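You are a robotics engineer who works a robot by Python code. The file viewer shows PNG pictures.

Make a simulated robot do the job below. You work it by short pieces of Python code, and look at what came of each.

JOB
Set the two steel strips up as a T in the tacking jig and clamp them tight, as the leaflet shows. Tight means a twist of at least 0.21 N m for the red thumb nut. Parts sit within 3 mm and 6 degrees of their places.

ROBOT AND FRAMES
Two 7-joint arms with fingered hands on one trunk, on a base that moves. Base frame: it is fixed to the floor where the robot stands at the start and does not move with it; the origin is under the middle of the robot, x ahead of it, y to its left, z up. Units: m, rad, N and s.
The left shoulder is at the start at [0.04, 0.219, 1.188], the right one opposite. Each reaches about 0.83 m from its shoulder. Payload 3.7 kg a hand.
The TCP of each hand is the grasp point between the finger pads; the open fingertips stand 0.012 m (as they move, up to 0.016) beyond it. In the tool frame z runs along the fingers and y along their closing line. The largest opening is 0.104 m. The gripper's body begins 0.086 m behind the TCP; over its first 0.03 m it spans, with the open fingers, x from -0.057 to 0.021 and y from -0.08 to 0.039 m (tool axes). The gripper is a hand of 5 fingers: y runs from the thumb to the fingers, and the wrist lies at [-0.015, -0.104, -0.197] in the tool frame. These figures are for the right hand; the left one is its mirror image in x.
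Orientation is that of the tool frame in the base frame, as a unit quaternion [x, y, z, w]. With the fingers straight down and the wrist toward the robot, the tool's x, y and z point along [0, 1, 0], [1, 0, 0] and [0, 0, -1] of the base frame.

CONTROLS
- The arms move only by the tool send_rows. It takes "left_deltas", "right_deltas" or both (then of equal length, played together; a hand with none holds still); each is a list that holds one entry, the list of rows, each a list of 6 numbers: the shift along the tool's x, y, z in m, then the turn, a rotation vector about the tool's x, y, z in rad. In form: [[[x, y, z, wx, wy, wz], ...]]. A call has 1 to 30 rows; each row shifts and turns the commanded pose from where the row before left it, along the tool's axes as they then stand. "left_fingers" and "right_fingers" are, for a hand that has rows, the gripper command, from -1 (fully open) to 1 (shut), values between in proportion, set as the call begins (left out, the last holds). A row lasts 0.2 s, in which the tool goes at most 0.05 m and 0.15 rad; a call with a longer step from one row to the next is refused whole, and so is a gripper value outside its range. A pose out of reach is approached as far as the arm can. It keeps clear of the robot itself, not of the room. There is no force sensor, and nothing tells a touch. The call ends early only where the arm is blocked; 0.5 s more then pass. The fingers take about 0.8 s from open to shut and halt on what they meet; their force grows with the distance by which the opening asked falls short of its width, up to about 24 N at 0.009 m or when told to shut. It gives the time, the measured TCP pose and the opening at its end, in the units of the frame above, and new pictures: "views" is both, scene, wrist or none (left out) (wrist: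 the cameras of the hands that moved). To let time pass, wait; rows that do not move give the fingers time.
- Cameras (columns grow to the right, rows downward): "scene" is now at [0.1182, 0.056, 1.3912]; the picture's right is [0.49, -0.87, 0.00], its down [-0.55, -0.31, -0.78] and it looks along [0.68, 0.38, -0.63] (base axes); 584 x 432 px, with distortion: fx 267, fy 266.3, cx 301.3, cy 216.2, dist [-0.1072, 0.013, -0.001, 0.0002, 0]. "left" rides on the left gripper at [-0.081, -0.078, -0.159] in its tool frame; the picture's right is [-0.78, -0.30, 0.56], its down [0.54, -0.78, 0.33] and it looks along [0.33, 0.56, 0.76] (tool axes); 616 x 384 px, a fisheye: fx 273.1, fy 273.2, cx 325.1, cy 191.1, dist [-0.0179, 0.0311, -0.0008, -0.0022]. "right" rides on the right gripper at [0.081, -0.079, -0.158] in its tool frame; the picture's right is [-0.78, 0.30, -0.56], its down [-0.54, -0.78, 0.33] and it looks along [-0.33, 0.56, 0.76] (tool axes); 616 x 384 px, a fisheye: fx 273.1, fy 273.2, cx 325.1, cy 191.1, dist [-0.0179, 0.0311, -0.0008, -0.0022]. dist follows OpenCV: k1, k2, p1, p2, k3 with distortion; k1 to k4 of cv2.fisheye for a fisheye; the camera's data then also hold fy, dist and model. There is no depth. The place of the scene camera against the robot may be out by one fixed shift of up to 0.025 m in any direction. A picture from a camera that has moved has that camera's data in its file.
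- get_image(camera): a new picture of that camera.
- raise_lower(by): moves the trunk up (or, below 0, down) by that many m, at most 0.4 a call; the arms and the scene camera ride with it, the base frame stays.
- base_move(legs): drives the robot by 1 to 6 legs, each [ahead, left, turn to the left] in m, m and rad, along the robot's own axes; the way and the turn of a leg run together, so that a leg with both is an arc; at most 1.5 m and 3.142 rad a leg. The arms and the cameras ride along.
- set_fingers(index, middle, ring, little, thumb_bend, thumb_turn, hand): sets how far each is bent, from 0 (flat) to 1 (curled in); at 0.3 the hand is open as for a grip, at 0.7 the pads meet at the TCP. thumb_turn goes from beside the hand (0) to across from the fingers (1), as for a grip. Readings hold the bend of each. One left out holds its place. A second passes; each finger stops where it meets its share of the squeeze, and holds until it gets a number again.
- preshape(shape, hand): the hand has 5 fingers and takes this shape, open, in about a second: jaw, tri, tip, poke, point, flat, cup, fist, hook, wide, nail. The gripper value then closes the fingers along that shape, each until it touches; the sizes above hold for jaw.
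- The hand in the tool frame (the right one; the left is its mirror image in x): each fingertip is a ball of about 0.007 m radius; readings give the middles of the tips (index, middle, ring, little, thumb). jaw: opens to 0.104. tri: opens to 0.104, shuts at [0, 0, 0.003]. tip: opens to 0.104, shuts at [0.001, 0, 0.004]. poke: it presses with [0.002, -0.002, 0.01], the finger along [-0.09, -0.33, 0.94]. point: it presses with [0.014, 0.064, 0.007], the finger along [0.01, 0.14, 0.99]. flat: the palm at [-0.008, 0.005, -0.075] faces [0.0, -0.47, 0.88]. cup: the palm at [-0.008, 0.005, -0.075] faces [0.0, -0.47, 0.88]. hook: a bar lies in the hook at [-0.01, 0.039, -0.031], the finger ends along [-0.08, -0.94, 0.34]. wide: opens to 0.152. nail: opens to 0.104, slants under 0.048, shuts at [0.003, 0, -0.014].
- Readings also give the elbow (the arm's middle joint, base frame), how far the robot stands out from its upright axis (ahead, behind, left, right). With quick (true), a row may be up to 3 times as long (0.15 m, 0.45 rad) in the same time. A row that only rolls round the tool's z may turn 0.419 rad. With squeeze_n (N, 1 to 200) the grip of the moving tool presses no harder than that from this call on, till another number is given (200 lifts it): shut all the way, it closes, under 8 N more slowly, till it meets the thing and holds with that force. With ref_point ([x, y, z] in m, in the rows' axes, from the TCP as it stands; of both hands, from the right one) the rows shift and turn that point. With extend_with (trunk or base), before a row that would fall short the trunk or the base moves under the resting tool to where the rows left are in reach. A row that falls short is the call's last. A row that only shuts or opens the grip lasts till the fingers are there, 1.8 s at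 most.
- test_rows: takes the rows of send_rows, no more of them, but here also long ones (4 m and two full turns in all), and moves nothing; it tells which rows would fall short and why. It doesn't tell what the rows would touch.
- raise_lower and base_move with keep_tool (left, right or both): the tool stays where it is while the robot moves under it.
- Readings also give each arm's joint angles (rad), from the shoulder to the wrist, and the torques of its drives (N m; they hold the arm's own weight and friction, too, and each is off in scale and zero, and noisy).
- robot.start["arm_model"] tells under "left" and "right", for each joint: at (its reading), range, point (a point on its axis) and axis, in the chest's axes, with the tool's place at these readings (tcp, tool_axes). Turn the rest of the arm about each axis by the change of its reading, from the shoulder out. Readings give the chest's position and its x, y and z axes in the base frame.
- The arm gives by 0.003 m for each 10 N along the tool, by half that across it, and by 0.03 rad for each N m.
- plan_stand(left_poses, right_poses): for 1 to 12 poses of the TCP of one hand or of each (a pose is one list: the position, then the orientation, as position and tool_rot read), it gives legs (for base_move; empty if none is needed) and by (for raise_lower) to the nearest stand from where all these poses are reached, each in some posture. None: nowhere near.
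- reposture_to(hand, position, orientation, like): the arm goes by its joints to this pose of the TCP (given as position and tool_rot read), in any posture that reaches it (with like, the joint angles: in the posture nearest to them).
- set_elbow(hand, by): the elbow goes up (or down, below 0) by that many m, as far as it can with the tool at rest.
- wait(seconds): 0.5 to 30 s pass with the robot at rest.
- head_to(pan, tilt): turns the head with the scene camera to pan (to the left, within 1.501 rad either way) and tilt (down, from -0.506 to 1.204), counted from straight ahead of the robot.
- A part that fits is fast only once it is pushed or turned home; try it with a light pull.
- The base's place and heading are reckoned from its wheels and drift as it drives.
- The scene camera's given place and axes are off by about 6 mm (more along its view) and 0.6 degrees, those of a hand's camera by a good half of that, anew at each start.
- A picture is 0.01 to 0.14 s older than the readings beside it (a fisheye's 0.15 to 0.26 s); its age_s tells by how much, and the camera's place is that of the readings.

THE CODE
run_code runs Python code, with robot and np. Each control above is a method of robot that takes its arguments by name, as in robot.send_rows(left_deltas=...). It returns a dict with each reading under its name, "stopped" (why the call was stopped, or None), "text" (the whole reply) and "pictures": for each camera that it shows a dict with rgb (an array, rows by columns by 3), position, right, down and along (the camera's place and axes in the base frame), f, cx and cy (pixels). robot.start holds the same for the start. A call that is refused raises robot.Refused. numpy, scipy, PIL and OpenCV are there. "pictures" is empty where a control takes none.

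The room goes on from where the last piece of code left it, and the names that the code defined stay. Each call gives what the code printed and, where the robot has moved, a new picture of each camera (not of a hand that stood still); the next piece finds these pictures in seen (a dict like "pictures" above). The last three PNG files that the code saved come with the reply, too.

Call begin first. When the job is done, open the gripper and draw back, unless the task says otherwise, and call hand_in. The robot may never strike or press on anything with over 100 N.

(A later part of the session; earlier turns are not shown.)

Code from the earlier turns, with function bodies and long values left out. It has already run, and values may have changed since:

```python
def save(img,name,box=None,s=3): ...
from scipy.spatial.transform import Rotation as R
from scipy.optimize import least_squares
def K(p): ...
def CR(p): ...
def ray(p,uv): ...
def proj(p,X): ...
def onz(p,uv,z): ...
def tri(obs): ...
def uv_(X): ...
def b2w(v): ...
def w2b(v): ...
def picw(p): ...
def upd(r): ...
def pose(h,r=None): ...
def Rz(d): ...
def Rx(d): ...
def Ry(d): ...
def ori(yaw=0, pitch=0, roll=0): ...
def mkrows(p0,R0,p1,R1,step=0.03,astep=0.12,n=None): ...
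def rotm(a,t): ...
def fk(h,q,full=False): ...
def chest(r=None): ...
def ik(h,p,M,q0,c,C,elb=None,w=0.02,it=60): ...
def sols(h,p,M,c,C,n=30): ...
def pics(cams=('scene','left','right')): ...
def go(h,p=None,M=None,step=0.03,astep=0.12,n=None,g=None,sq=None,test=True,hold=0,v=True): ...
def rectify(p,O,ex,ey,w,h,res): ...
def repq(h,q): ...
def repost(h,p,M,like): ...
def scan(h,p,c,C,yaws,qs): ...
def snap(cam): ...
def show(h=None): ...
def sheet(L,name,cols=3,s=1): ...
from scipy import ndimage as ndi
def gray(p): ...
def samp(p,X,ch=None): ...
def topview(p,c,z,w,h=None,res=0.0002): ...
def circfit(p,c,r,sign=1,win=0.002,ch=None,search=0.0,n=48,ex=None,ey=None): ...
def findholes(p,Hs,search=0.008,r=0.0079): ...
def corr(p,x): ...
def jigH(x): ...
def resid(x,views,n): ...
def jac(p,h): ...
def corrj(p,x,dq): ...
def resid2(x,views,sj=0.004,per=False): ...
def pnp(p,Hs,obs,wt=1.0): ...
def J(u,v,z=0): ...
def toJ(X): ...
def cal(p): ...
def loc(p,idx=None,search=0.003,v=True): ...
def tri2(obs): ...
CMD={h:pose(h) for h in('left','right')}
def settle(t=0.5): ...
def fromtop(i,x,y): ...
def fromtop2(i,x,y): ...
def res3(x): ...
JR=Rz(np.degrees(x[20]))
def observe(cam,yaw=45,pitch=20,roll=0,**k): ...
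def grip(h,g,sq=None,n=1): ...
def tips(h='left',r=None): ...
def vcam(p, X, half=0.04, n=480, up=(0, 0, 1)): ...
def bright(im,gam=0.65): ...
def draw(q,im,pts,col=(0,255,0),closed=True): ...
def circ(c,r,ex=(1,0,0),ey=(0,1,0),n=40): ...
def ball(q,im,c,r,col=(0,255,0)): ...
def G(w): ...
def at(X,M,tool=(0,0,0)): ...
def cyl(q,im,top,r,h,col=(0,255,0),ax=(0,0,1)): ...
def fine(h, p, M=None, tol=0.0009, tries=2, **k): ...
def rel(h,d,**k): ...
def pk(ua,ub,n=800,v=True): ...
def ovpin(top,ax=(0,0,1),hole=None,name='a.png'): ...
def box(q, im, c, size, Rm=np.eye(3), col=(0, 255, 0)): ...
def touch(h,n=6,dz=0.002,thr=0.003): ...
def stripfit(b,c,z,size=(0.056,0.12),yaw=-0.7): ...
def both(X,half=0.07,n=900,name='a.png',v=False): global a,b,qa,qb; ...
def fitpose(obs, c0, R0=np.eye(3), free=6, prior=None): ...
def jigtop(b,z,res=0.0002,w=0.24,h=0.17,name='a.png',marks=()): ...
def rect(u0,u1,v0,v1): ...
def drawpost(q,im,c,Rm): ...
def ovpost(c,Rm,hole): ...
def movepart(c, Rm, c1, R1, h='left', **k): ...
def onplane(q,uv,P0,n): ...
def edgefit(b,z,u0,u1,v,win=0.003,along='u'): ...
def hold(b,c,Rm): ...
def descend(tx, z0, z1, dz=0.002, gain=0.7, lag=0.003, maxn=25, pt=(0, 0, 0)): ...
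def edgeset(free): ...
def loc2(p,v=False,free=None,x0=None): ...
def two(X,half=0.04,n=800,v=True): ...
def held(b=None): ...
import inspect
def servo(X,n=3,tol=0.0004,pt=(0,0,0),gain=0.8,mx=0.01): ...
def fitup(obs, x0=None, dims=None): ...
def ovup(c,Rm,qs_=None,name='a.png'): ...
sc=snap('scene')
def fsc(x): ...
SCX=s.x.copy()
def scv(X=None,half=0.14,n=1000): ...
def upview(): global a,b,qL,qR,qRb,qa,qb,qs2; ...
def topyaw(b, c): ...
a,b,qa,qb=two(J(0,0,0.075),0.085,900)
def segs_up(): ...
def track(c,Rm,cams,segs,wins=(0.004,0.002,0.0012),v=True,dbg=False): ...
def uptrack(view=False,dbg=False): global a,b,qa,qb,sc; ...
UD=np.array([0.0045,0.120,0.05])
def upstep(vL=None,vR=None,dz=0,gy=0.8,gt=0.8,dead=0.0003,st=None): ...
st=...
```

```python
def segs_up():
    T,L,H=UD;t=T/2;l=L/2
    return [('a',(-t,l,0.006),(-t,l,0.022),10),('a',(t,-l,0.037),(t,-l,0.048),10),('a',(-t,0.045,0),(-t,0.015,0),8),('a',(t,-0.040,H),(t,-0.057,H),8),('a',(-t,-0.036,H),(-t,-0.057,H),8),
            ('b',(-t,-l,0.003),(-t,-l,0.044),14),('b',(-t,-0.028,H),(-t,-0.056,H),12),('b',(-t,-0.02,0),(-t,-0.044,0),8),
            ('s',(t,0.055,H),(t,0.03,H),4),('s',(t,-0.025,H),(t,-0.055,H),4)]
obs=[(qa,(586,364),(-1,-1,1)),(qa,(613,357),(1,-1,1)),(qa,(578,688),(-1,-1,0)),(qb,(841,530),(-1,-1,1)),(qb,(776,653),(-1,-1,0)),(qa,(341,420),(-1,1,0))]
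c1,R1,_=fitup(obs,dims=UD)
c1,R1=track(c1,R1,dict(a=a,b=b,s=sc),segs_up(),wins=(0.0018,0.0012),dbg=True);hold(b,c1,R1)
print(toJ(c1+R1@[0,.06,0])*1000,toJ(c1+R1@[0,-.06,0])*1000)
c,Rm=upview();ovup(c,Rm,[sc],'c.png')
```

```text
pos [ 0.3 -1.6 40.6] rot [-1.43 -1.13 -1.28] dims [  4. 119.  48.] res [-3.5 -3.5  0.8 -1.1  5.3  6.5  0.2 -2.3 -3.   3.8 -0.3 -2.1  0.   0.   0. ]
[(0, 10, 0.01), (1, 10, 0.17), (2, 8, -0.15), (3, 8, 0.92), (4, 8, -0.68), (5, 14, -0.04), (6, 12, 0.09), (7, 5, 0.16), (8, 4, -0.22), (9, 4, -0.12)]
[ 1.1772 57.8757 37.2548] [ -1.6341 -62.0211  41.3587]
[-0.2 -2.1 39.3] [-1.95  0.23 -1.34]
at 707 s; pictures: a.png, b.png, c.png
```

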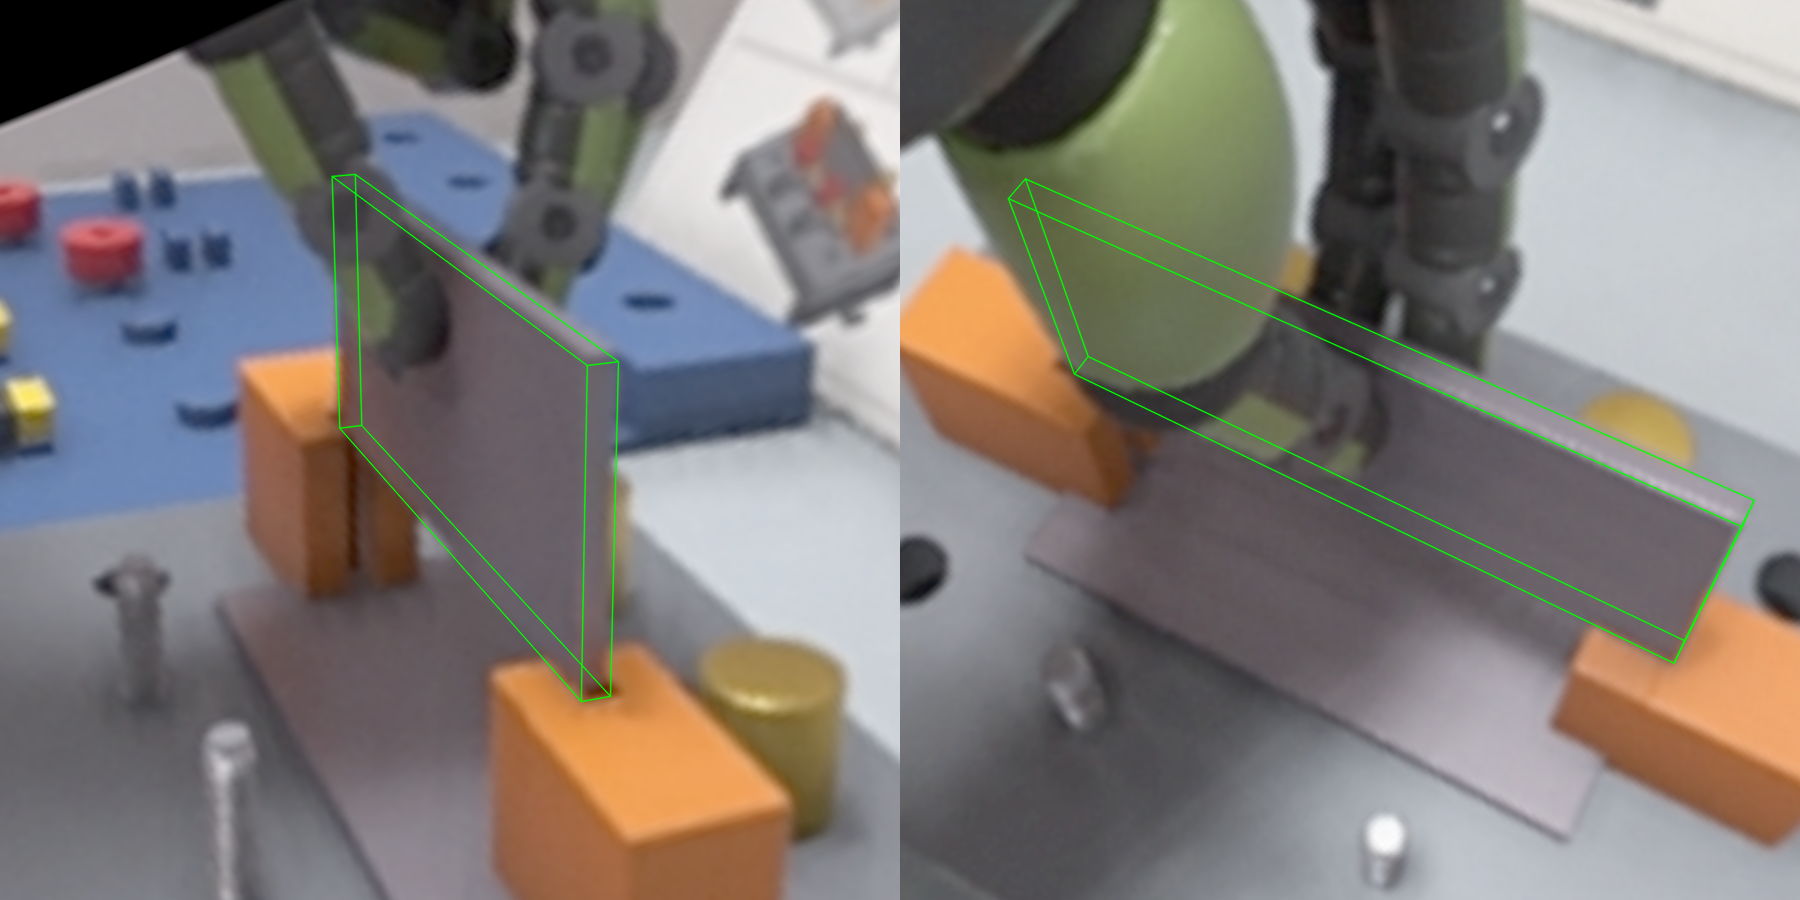

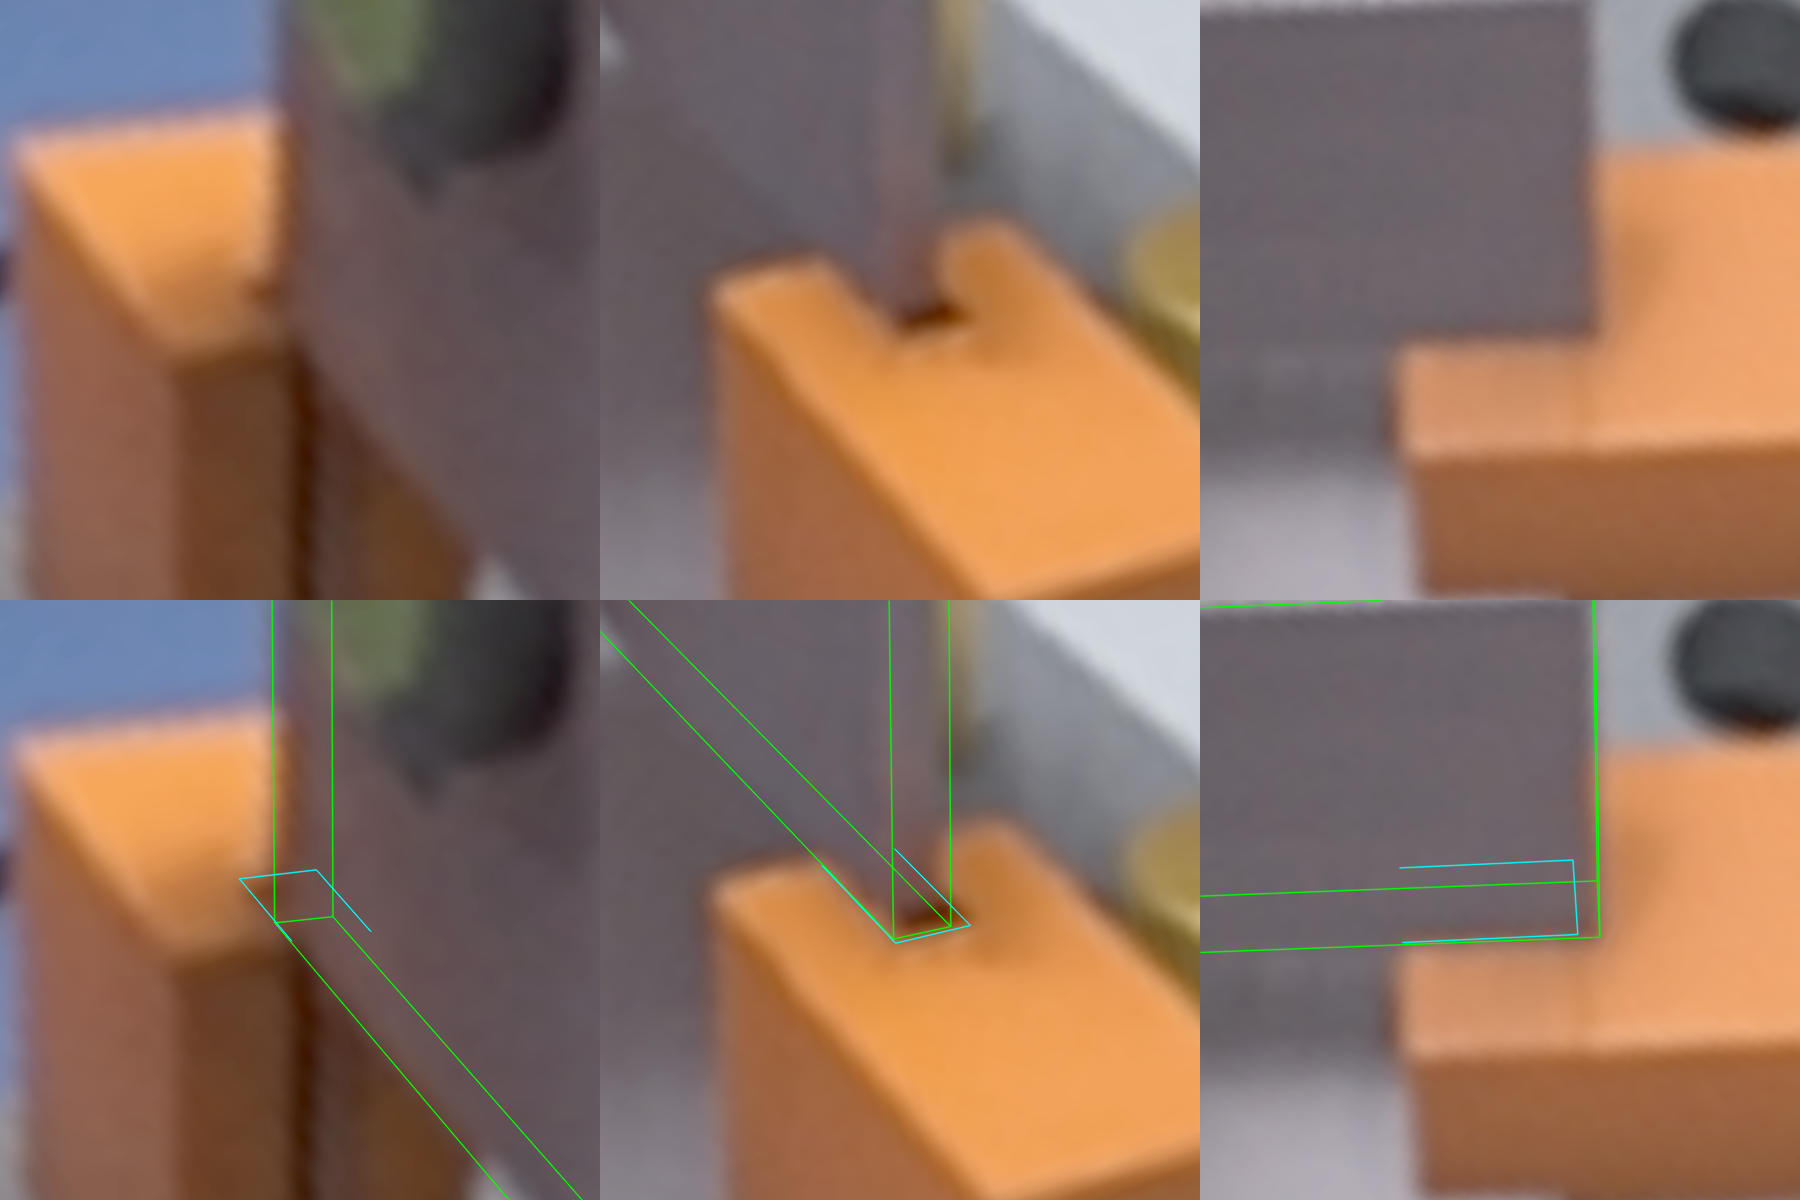

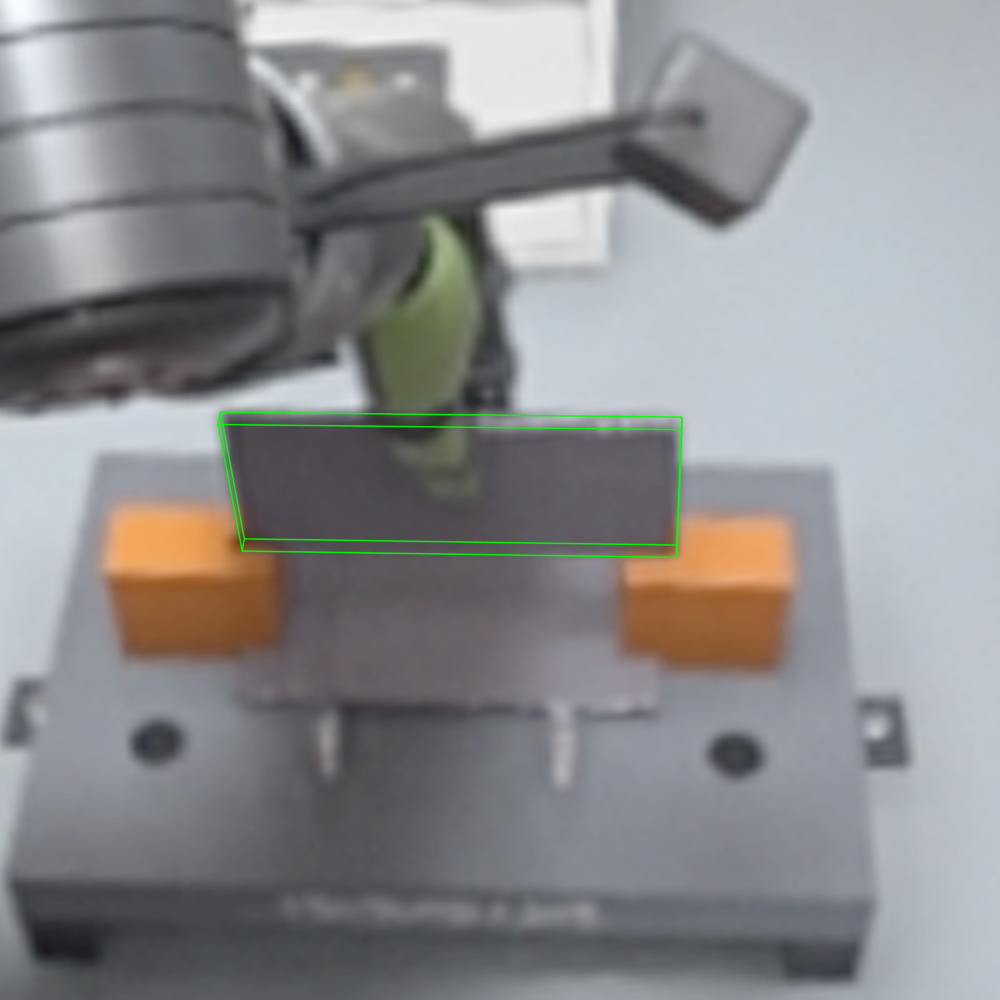

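```python
def uptrack(view=False,dbg=False,wins=(0.003,0.0018,0.0012)):
    global a,b,qa,qb,sc
    a=loc2(snap('right'));b=loc2(snap('left'));c,Rm=held(b)
    q0=vcam(snap('scene'),J(0,0,0.03),0.14,1000);sc=corr(q0,SCX)
    c,Rm=track(c,Rm,dict(a=a,b=b,s=sc),segs_up(),wins=wins,dbg=dbg);hold(b,c,Rm)
    Lc=toJ(c+Rm@[0,UD[1]/2,0]);Rc=toJ(c+Rm@[0,-UD[1]/2,0])
    print('L',np.round(Lc*1000,1),'R',np.round(Rc*1000,1),'rot',np.round(np.degrees(R.from_matrix(JR.T@Rm).as_rotvec()),2))
    return c,Rm,Lc,Rc
st=uptrack()
for i in range(3):
    st=upstep(vR=-0.0598,st=st,gt=0.8,gy=0.7)
c,Rm=upview()
```

```text
L [ 1.2 57.9 37.3] R [ -1.6 -62.   41.3] rot [-1.91  0.22 -1.35]
L [ 1.3 59.7 37.3] R [ -0.3 -60.2  42.3] rot [-2.35 -0.06 -0.8 ]
L [ 0.4 60.1 37.1] R [  0.1 -59.8  41.9] rot [-2.27 -0.81 -0.1 ]
L [ 0.3 60.2 37.1] R [  0.2 -59.7  41.6] rot [-2.18 -0.73 -0.05]
[ 0.3  0.3 39.3] [-2.17 -0.72 -0.08]
at 710 s; pictures: scene, a.png, b.png
```

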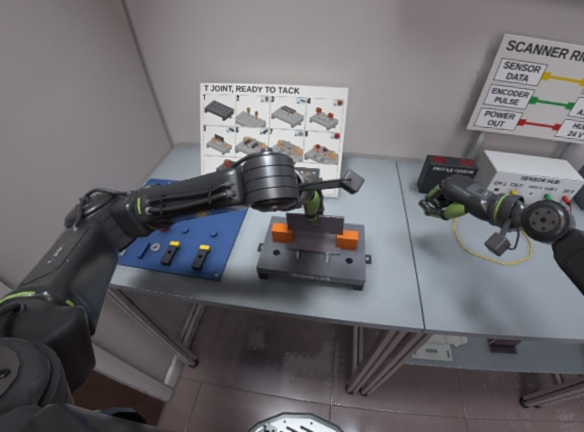

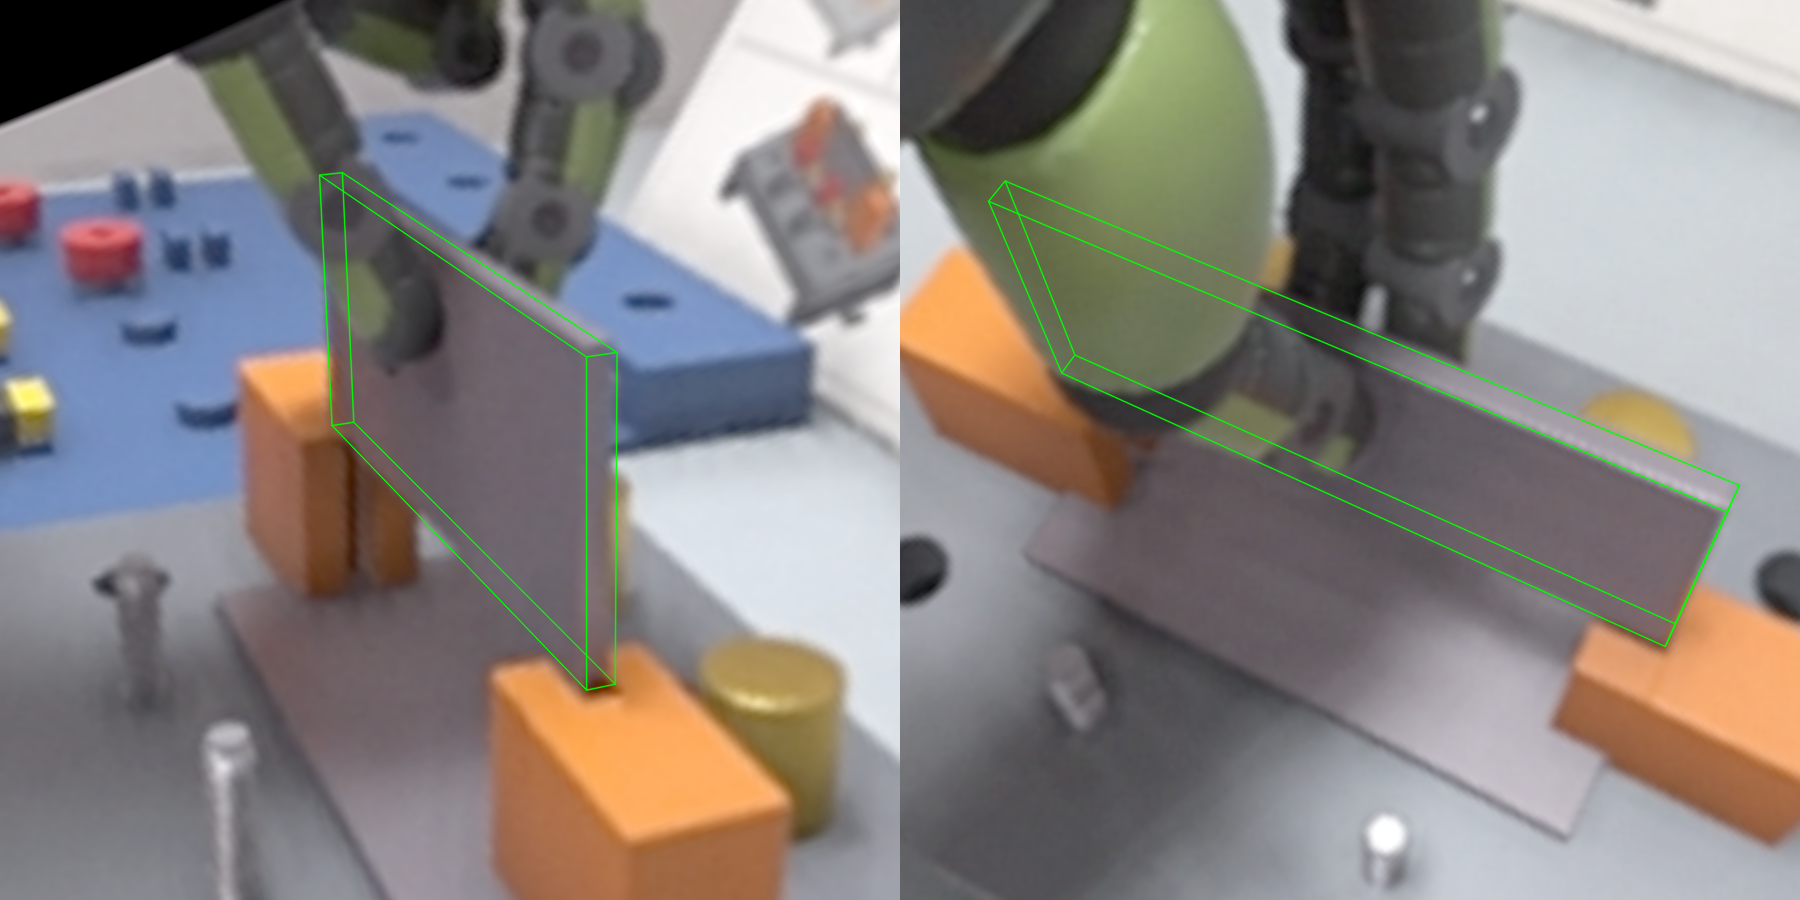

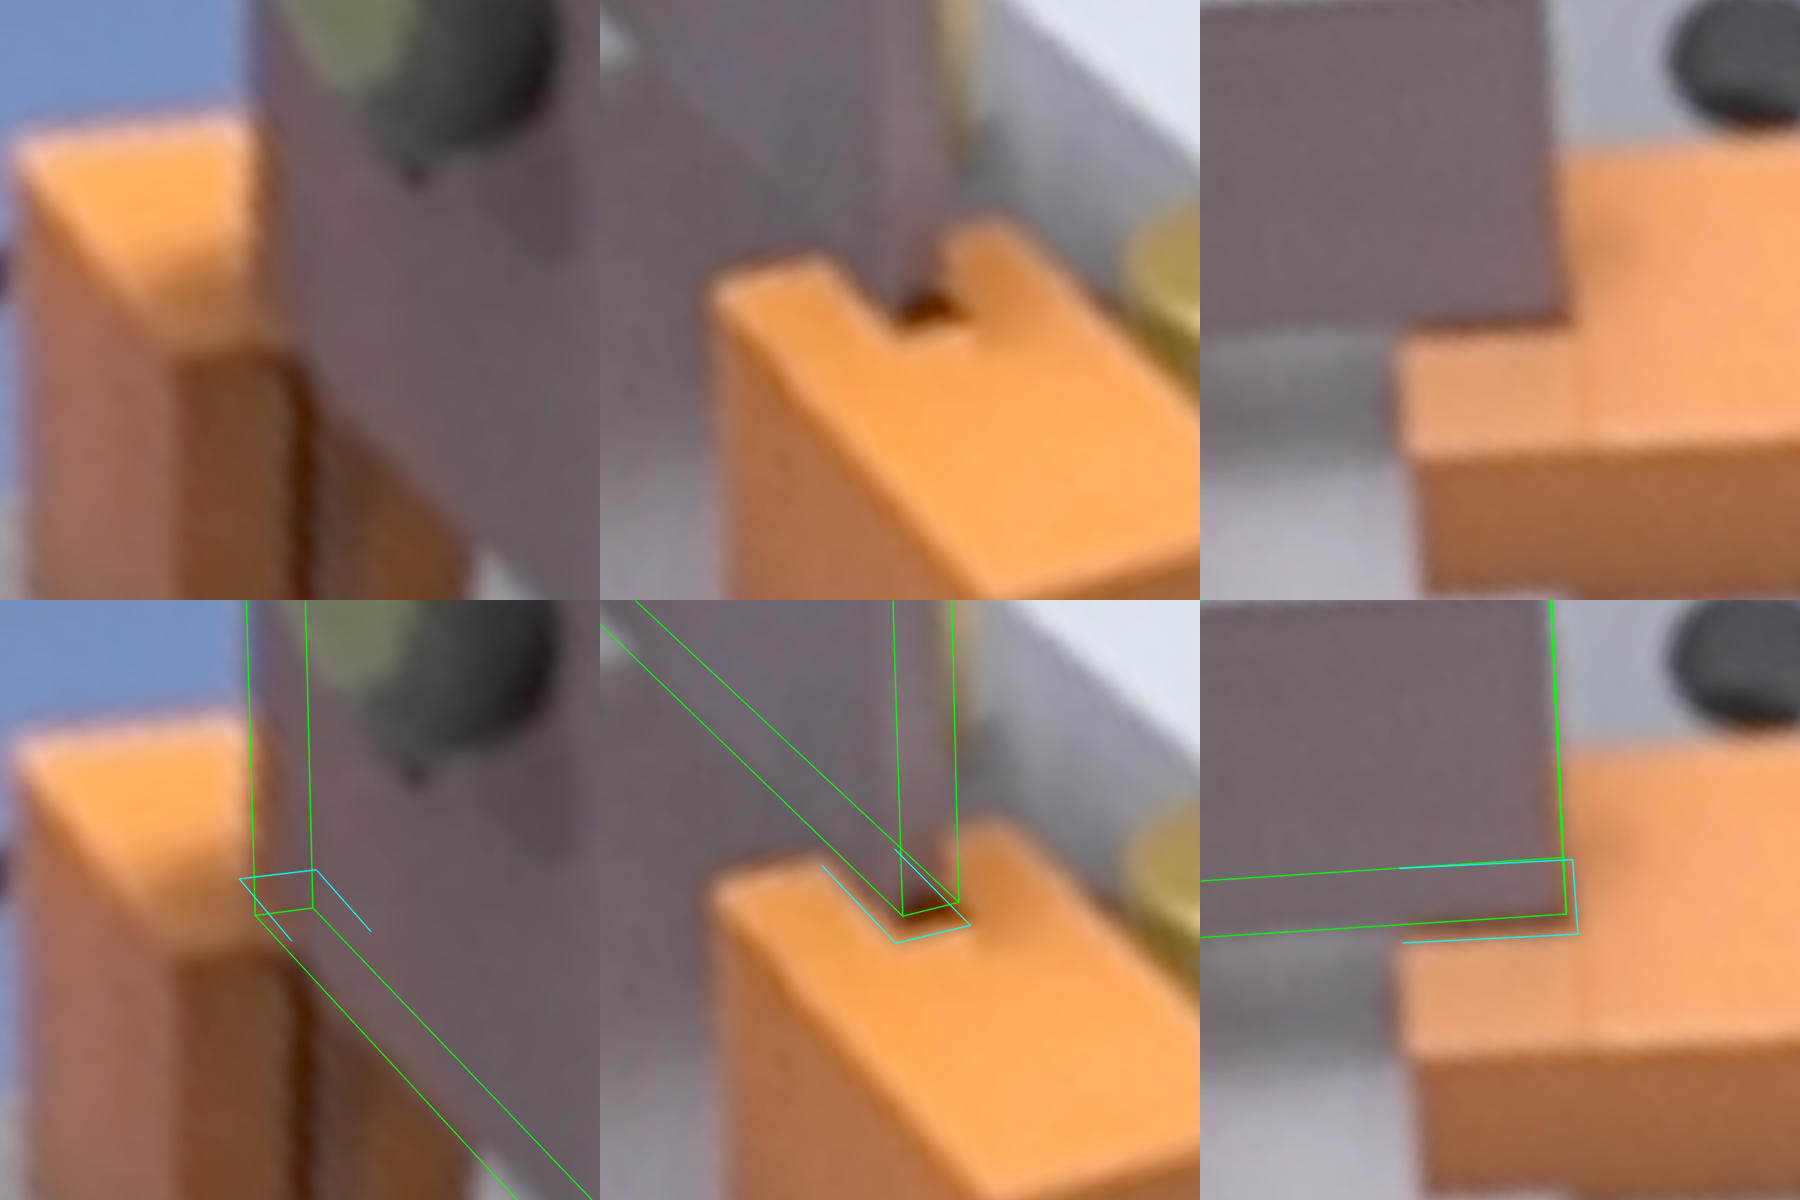

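```python
st=uptrack()
for i in range(7):
    st=upstep(vR=-0.0598,dz=-0.0012,st=st,gt=0.5,gy=0.5,dead=0.0005)
    if abs(st[2][2]-st[3][2])>0.008: print('roll grows');break
c,Rm=upview()
```

```text
L [ 0.3 60.3 37.1] R [  0.2 -59.7  41.7] rot [-2.2  -0.71 -0.03]
L [ 0.1 60.1 36.8] R [  0.2 -59.8  41.5] rot [-2.23 -0.45  0.04]
L [-0.2 59.4 34.9] R [ -0.9 -60.5  40.7] rot [-2.77 -1.05 -0.35]
L [-0.1 60.3 33.8] R [ -0.8 -59.5  40. ] rot [-2.98 -0.88 -0.33]
L [-0.1 60.5 32.8] R [  0.3 -59.4  37.8] rot [-2.38 -0.69  0.22]
L [ 0.7 60.4 32.2] R [  0.1 -59.5  36.8] rot [-2.2  -1.21 -0.23]
L [ 0.1 59.9 31.4] R [ -0.3 -60.   36.2] rot [-2.32 -1.83 -0.18]
L [ 0.4 60.2 29.6] R [ -0.1 -59.6  35.7] rot [-2.93 -1.92 -0.23]
[ 0.1  0.3 32.6] [-2.94 -1.92 -0.21]
at 717 s; pictures: scene, left, a.png, b.png
```

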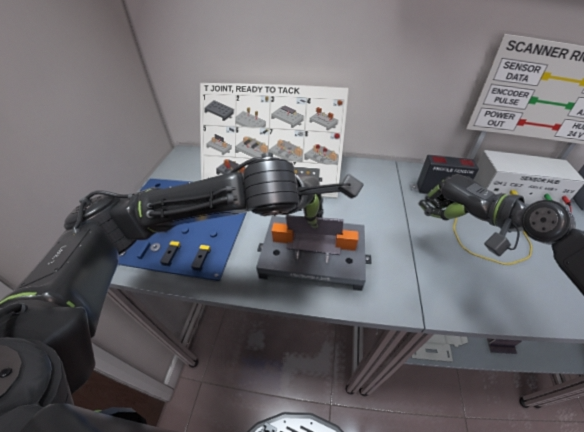

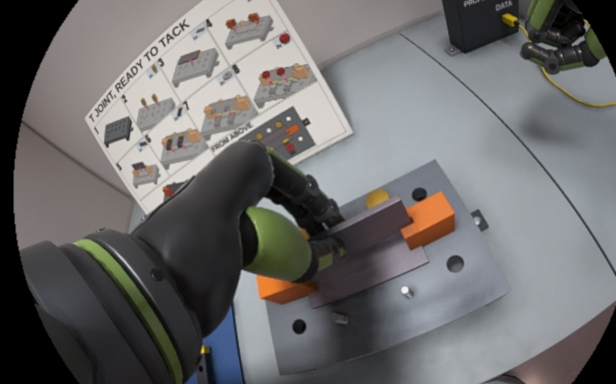

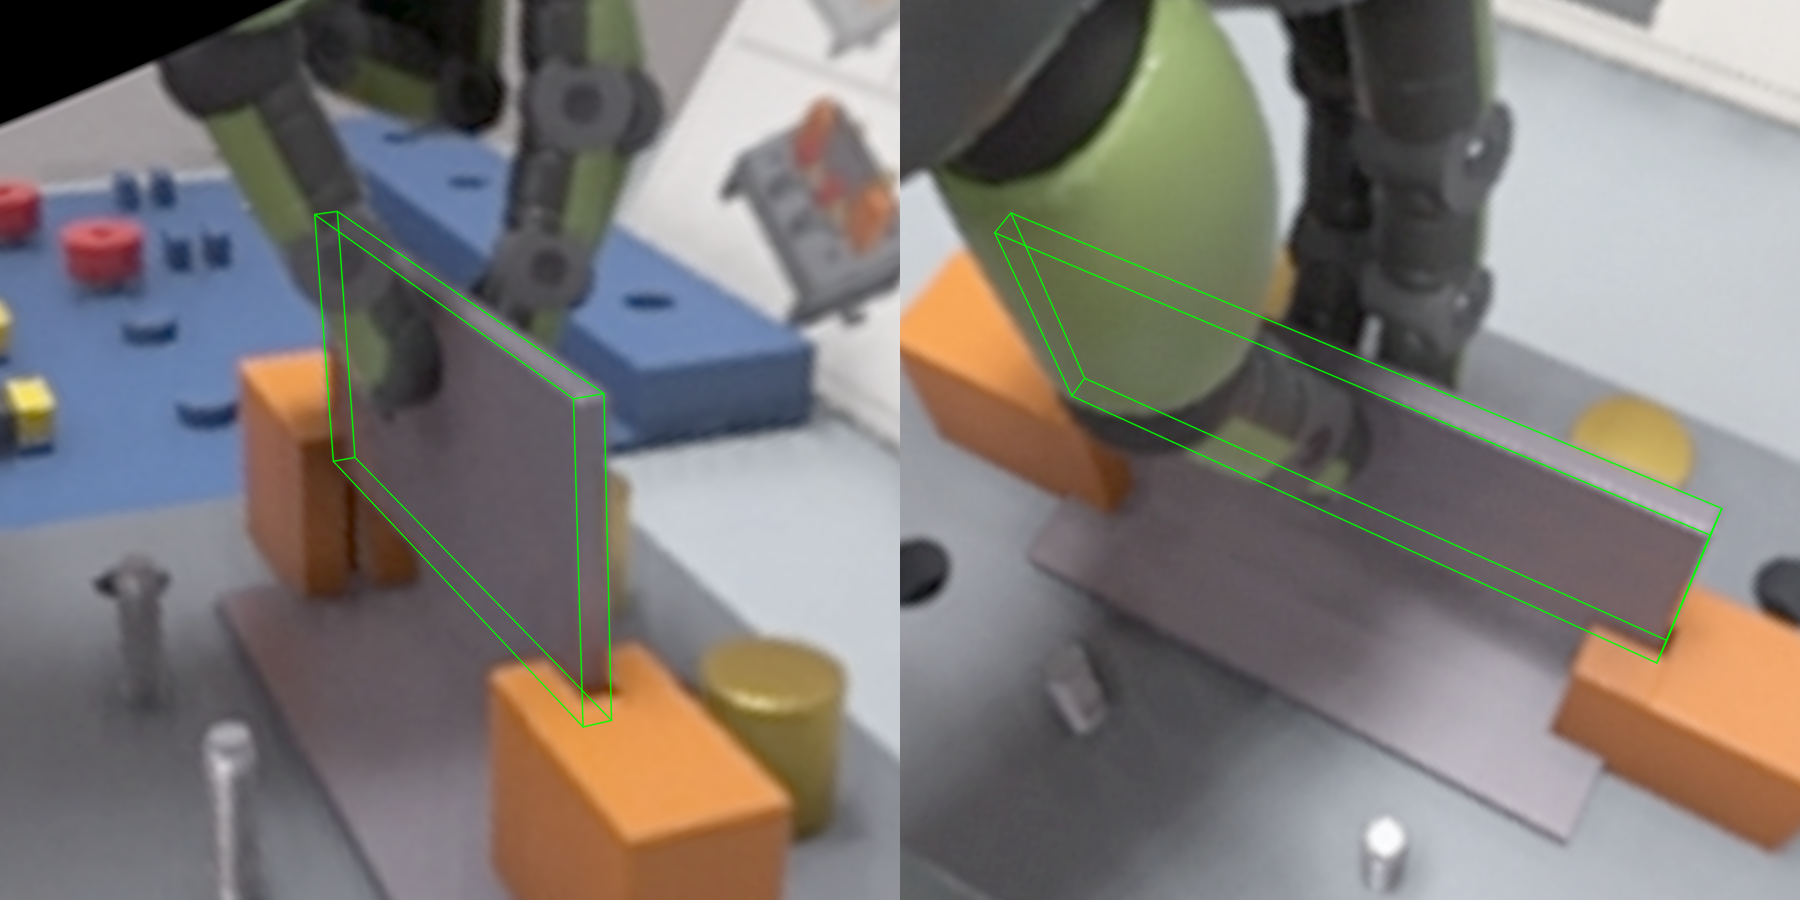

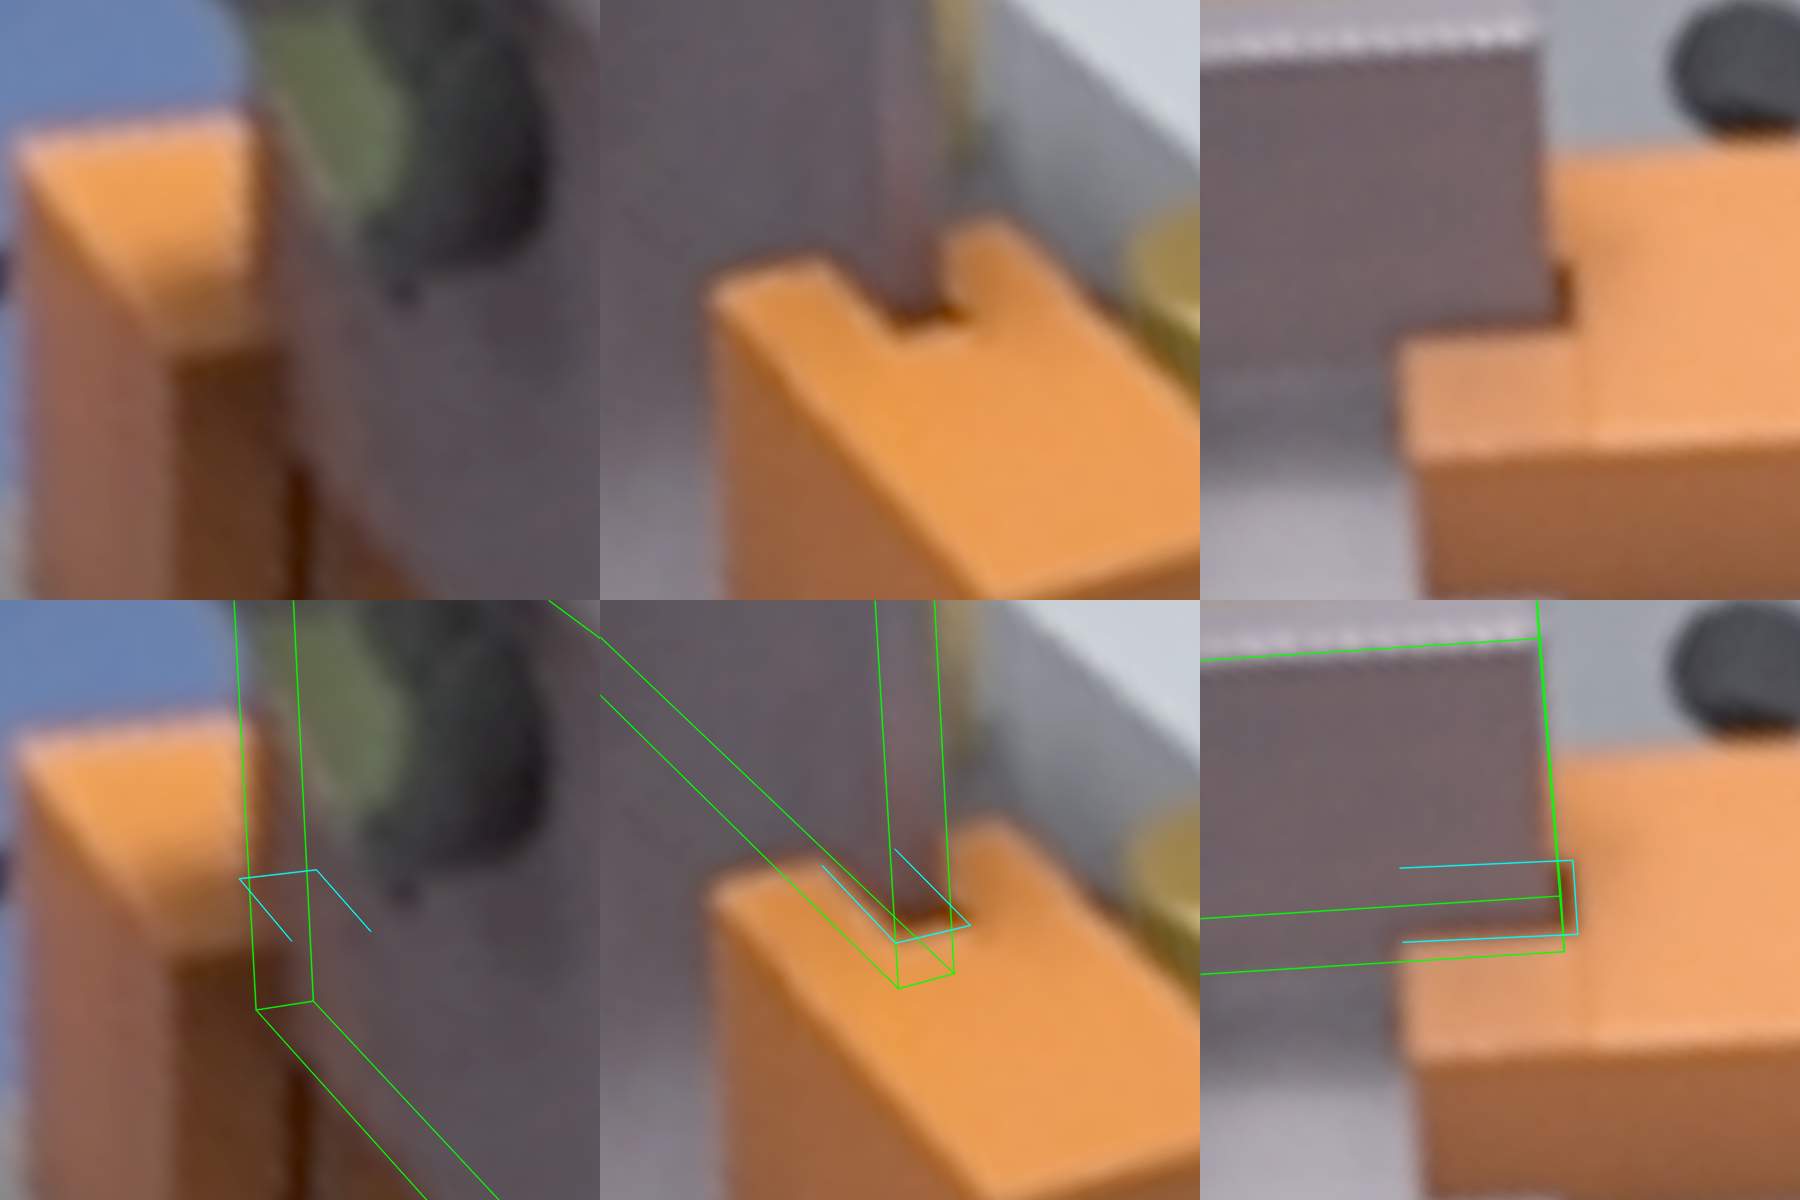

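```python
st=uptrack()
go('left',CMD['left'][0],Rx(2.0)@CMD['left'][1],astep=0.012,v=False,test=False)
for i in range(16):
    c,Rm,Lc,Rc=st;P=toJ(c+Rm@[0,0,0.036]);zb=(Lc[2]+Rc[2])/2
    if zb<0.0105: break
    d=np.r_[np.clip(-0.6*P[:2],-0.001,0.001),-0.0025]
    rel('left',JR@d,v=False,test=False);settle();st=uptrack(wins=(0.002,0.0012))
    if abs(st[2][2]-st[3][2])>0.008: print('roll grows');break
c,Rm=upview()
```

```text
L [ 0.5 60.2 29.6] R [ -0.2 -59.7  35.7] rot [-2.91 -1.81 -0.3 ]
L [ 0.4 59.3 28.8] R [ -0.7 -60.7  30.8] rot [-0.94 -1.22 -0.53]
L [ 0.4 58.9 26.5] R [ -0.5 -61.1  28.4] rot [-0.89 -0.55 -0.41]
L [ 0.3 59.4 24. ] R [ -0.5 -60.6  25.7] rot [-0.83 -0.83 -0.34]
L [ 1.  59.2 21.5] R [ -0.1 -60.7  23.3] rot [-0.89 -0.69 -0.51]
L [ 0.9 59.  18.9] R [ -0.2 -61.   21.4] rot [-1.23 -0.82 -0.51]
L [ 1.7 58.4 13.8] R [  1.1 -61.5  18.5] rot [-2.23 -0.96 -0.27]
L [ 3.  57.2  8.7] R [ -1.5 -62.5  16.2] rot [-3.56  1.79 -2.21]
L [ 2.  56.2  5.2] R [ -3.8 -63.3  14.5] rot [-4.39  2.38 -2.84]
roll grows
[-1.  -3.5  9.9] [-4.39  2.38 -2.81]
at 727 s; pictures: scene, left, a.png, b.png
```

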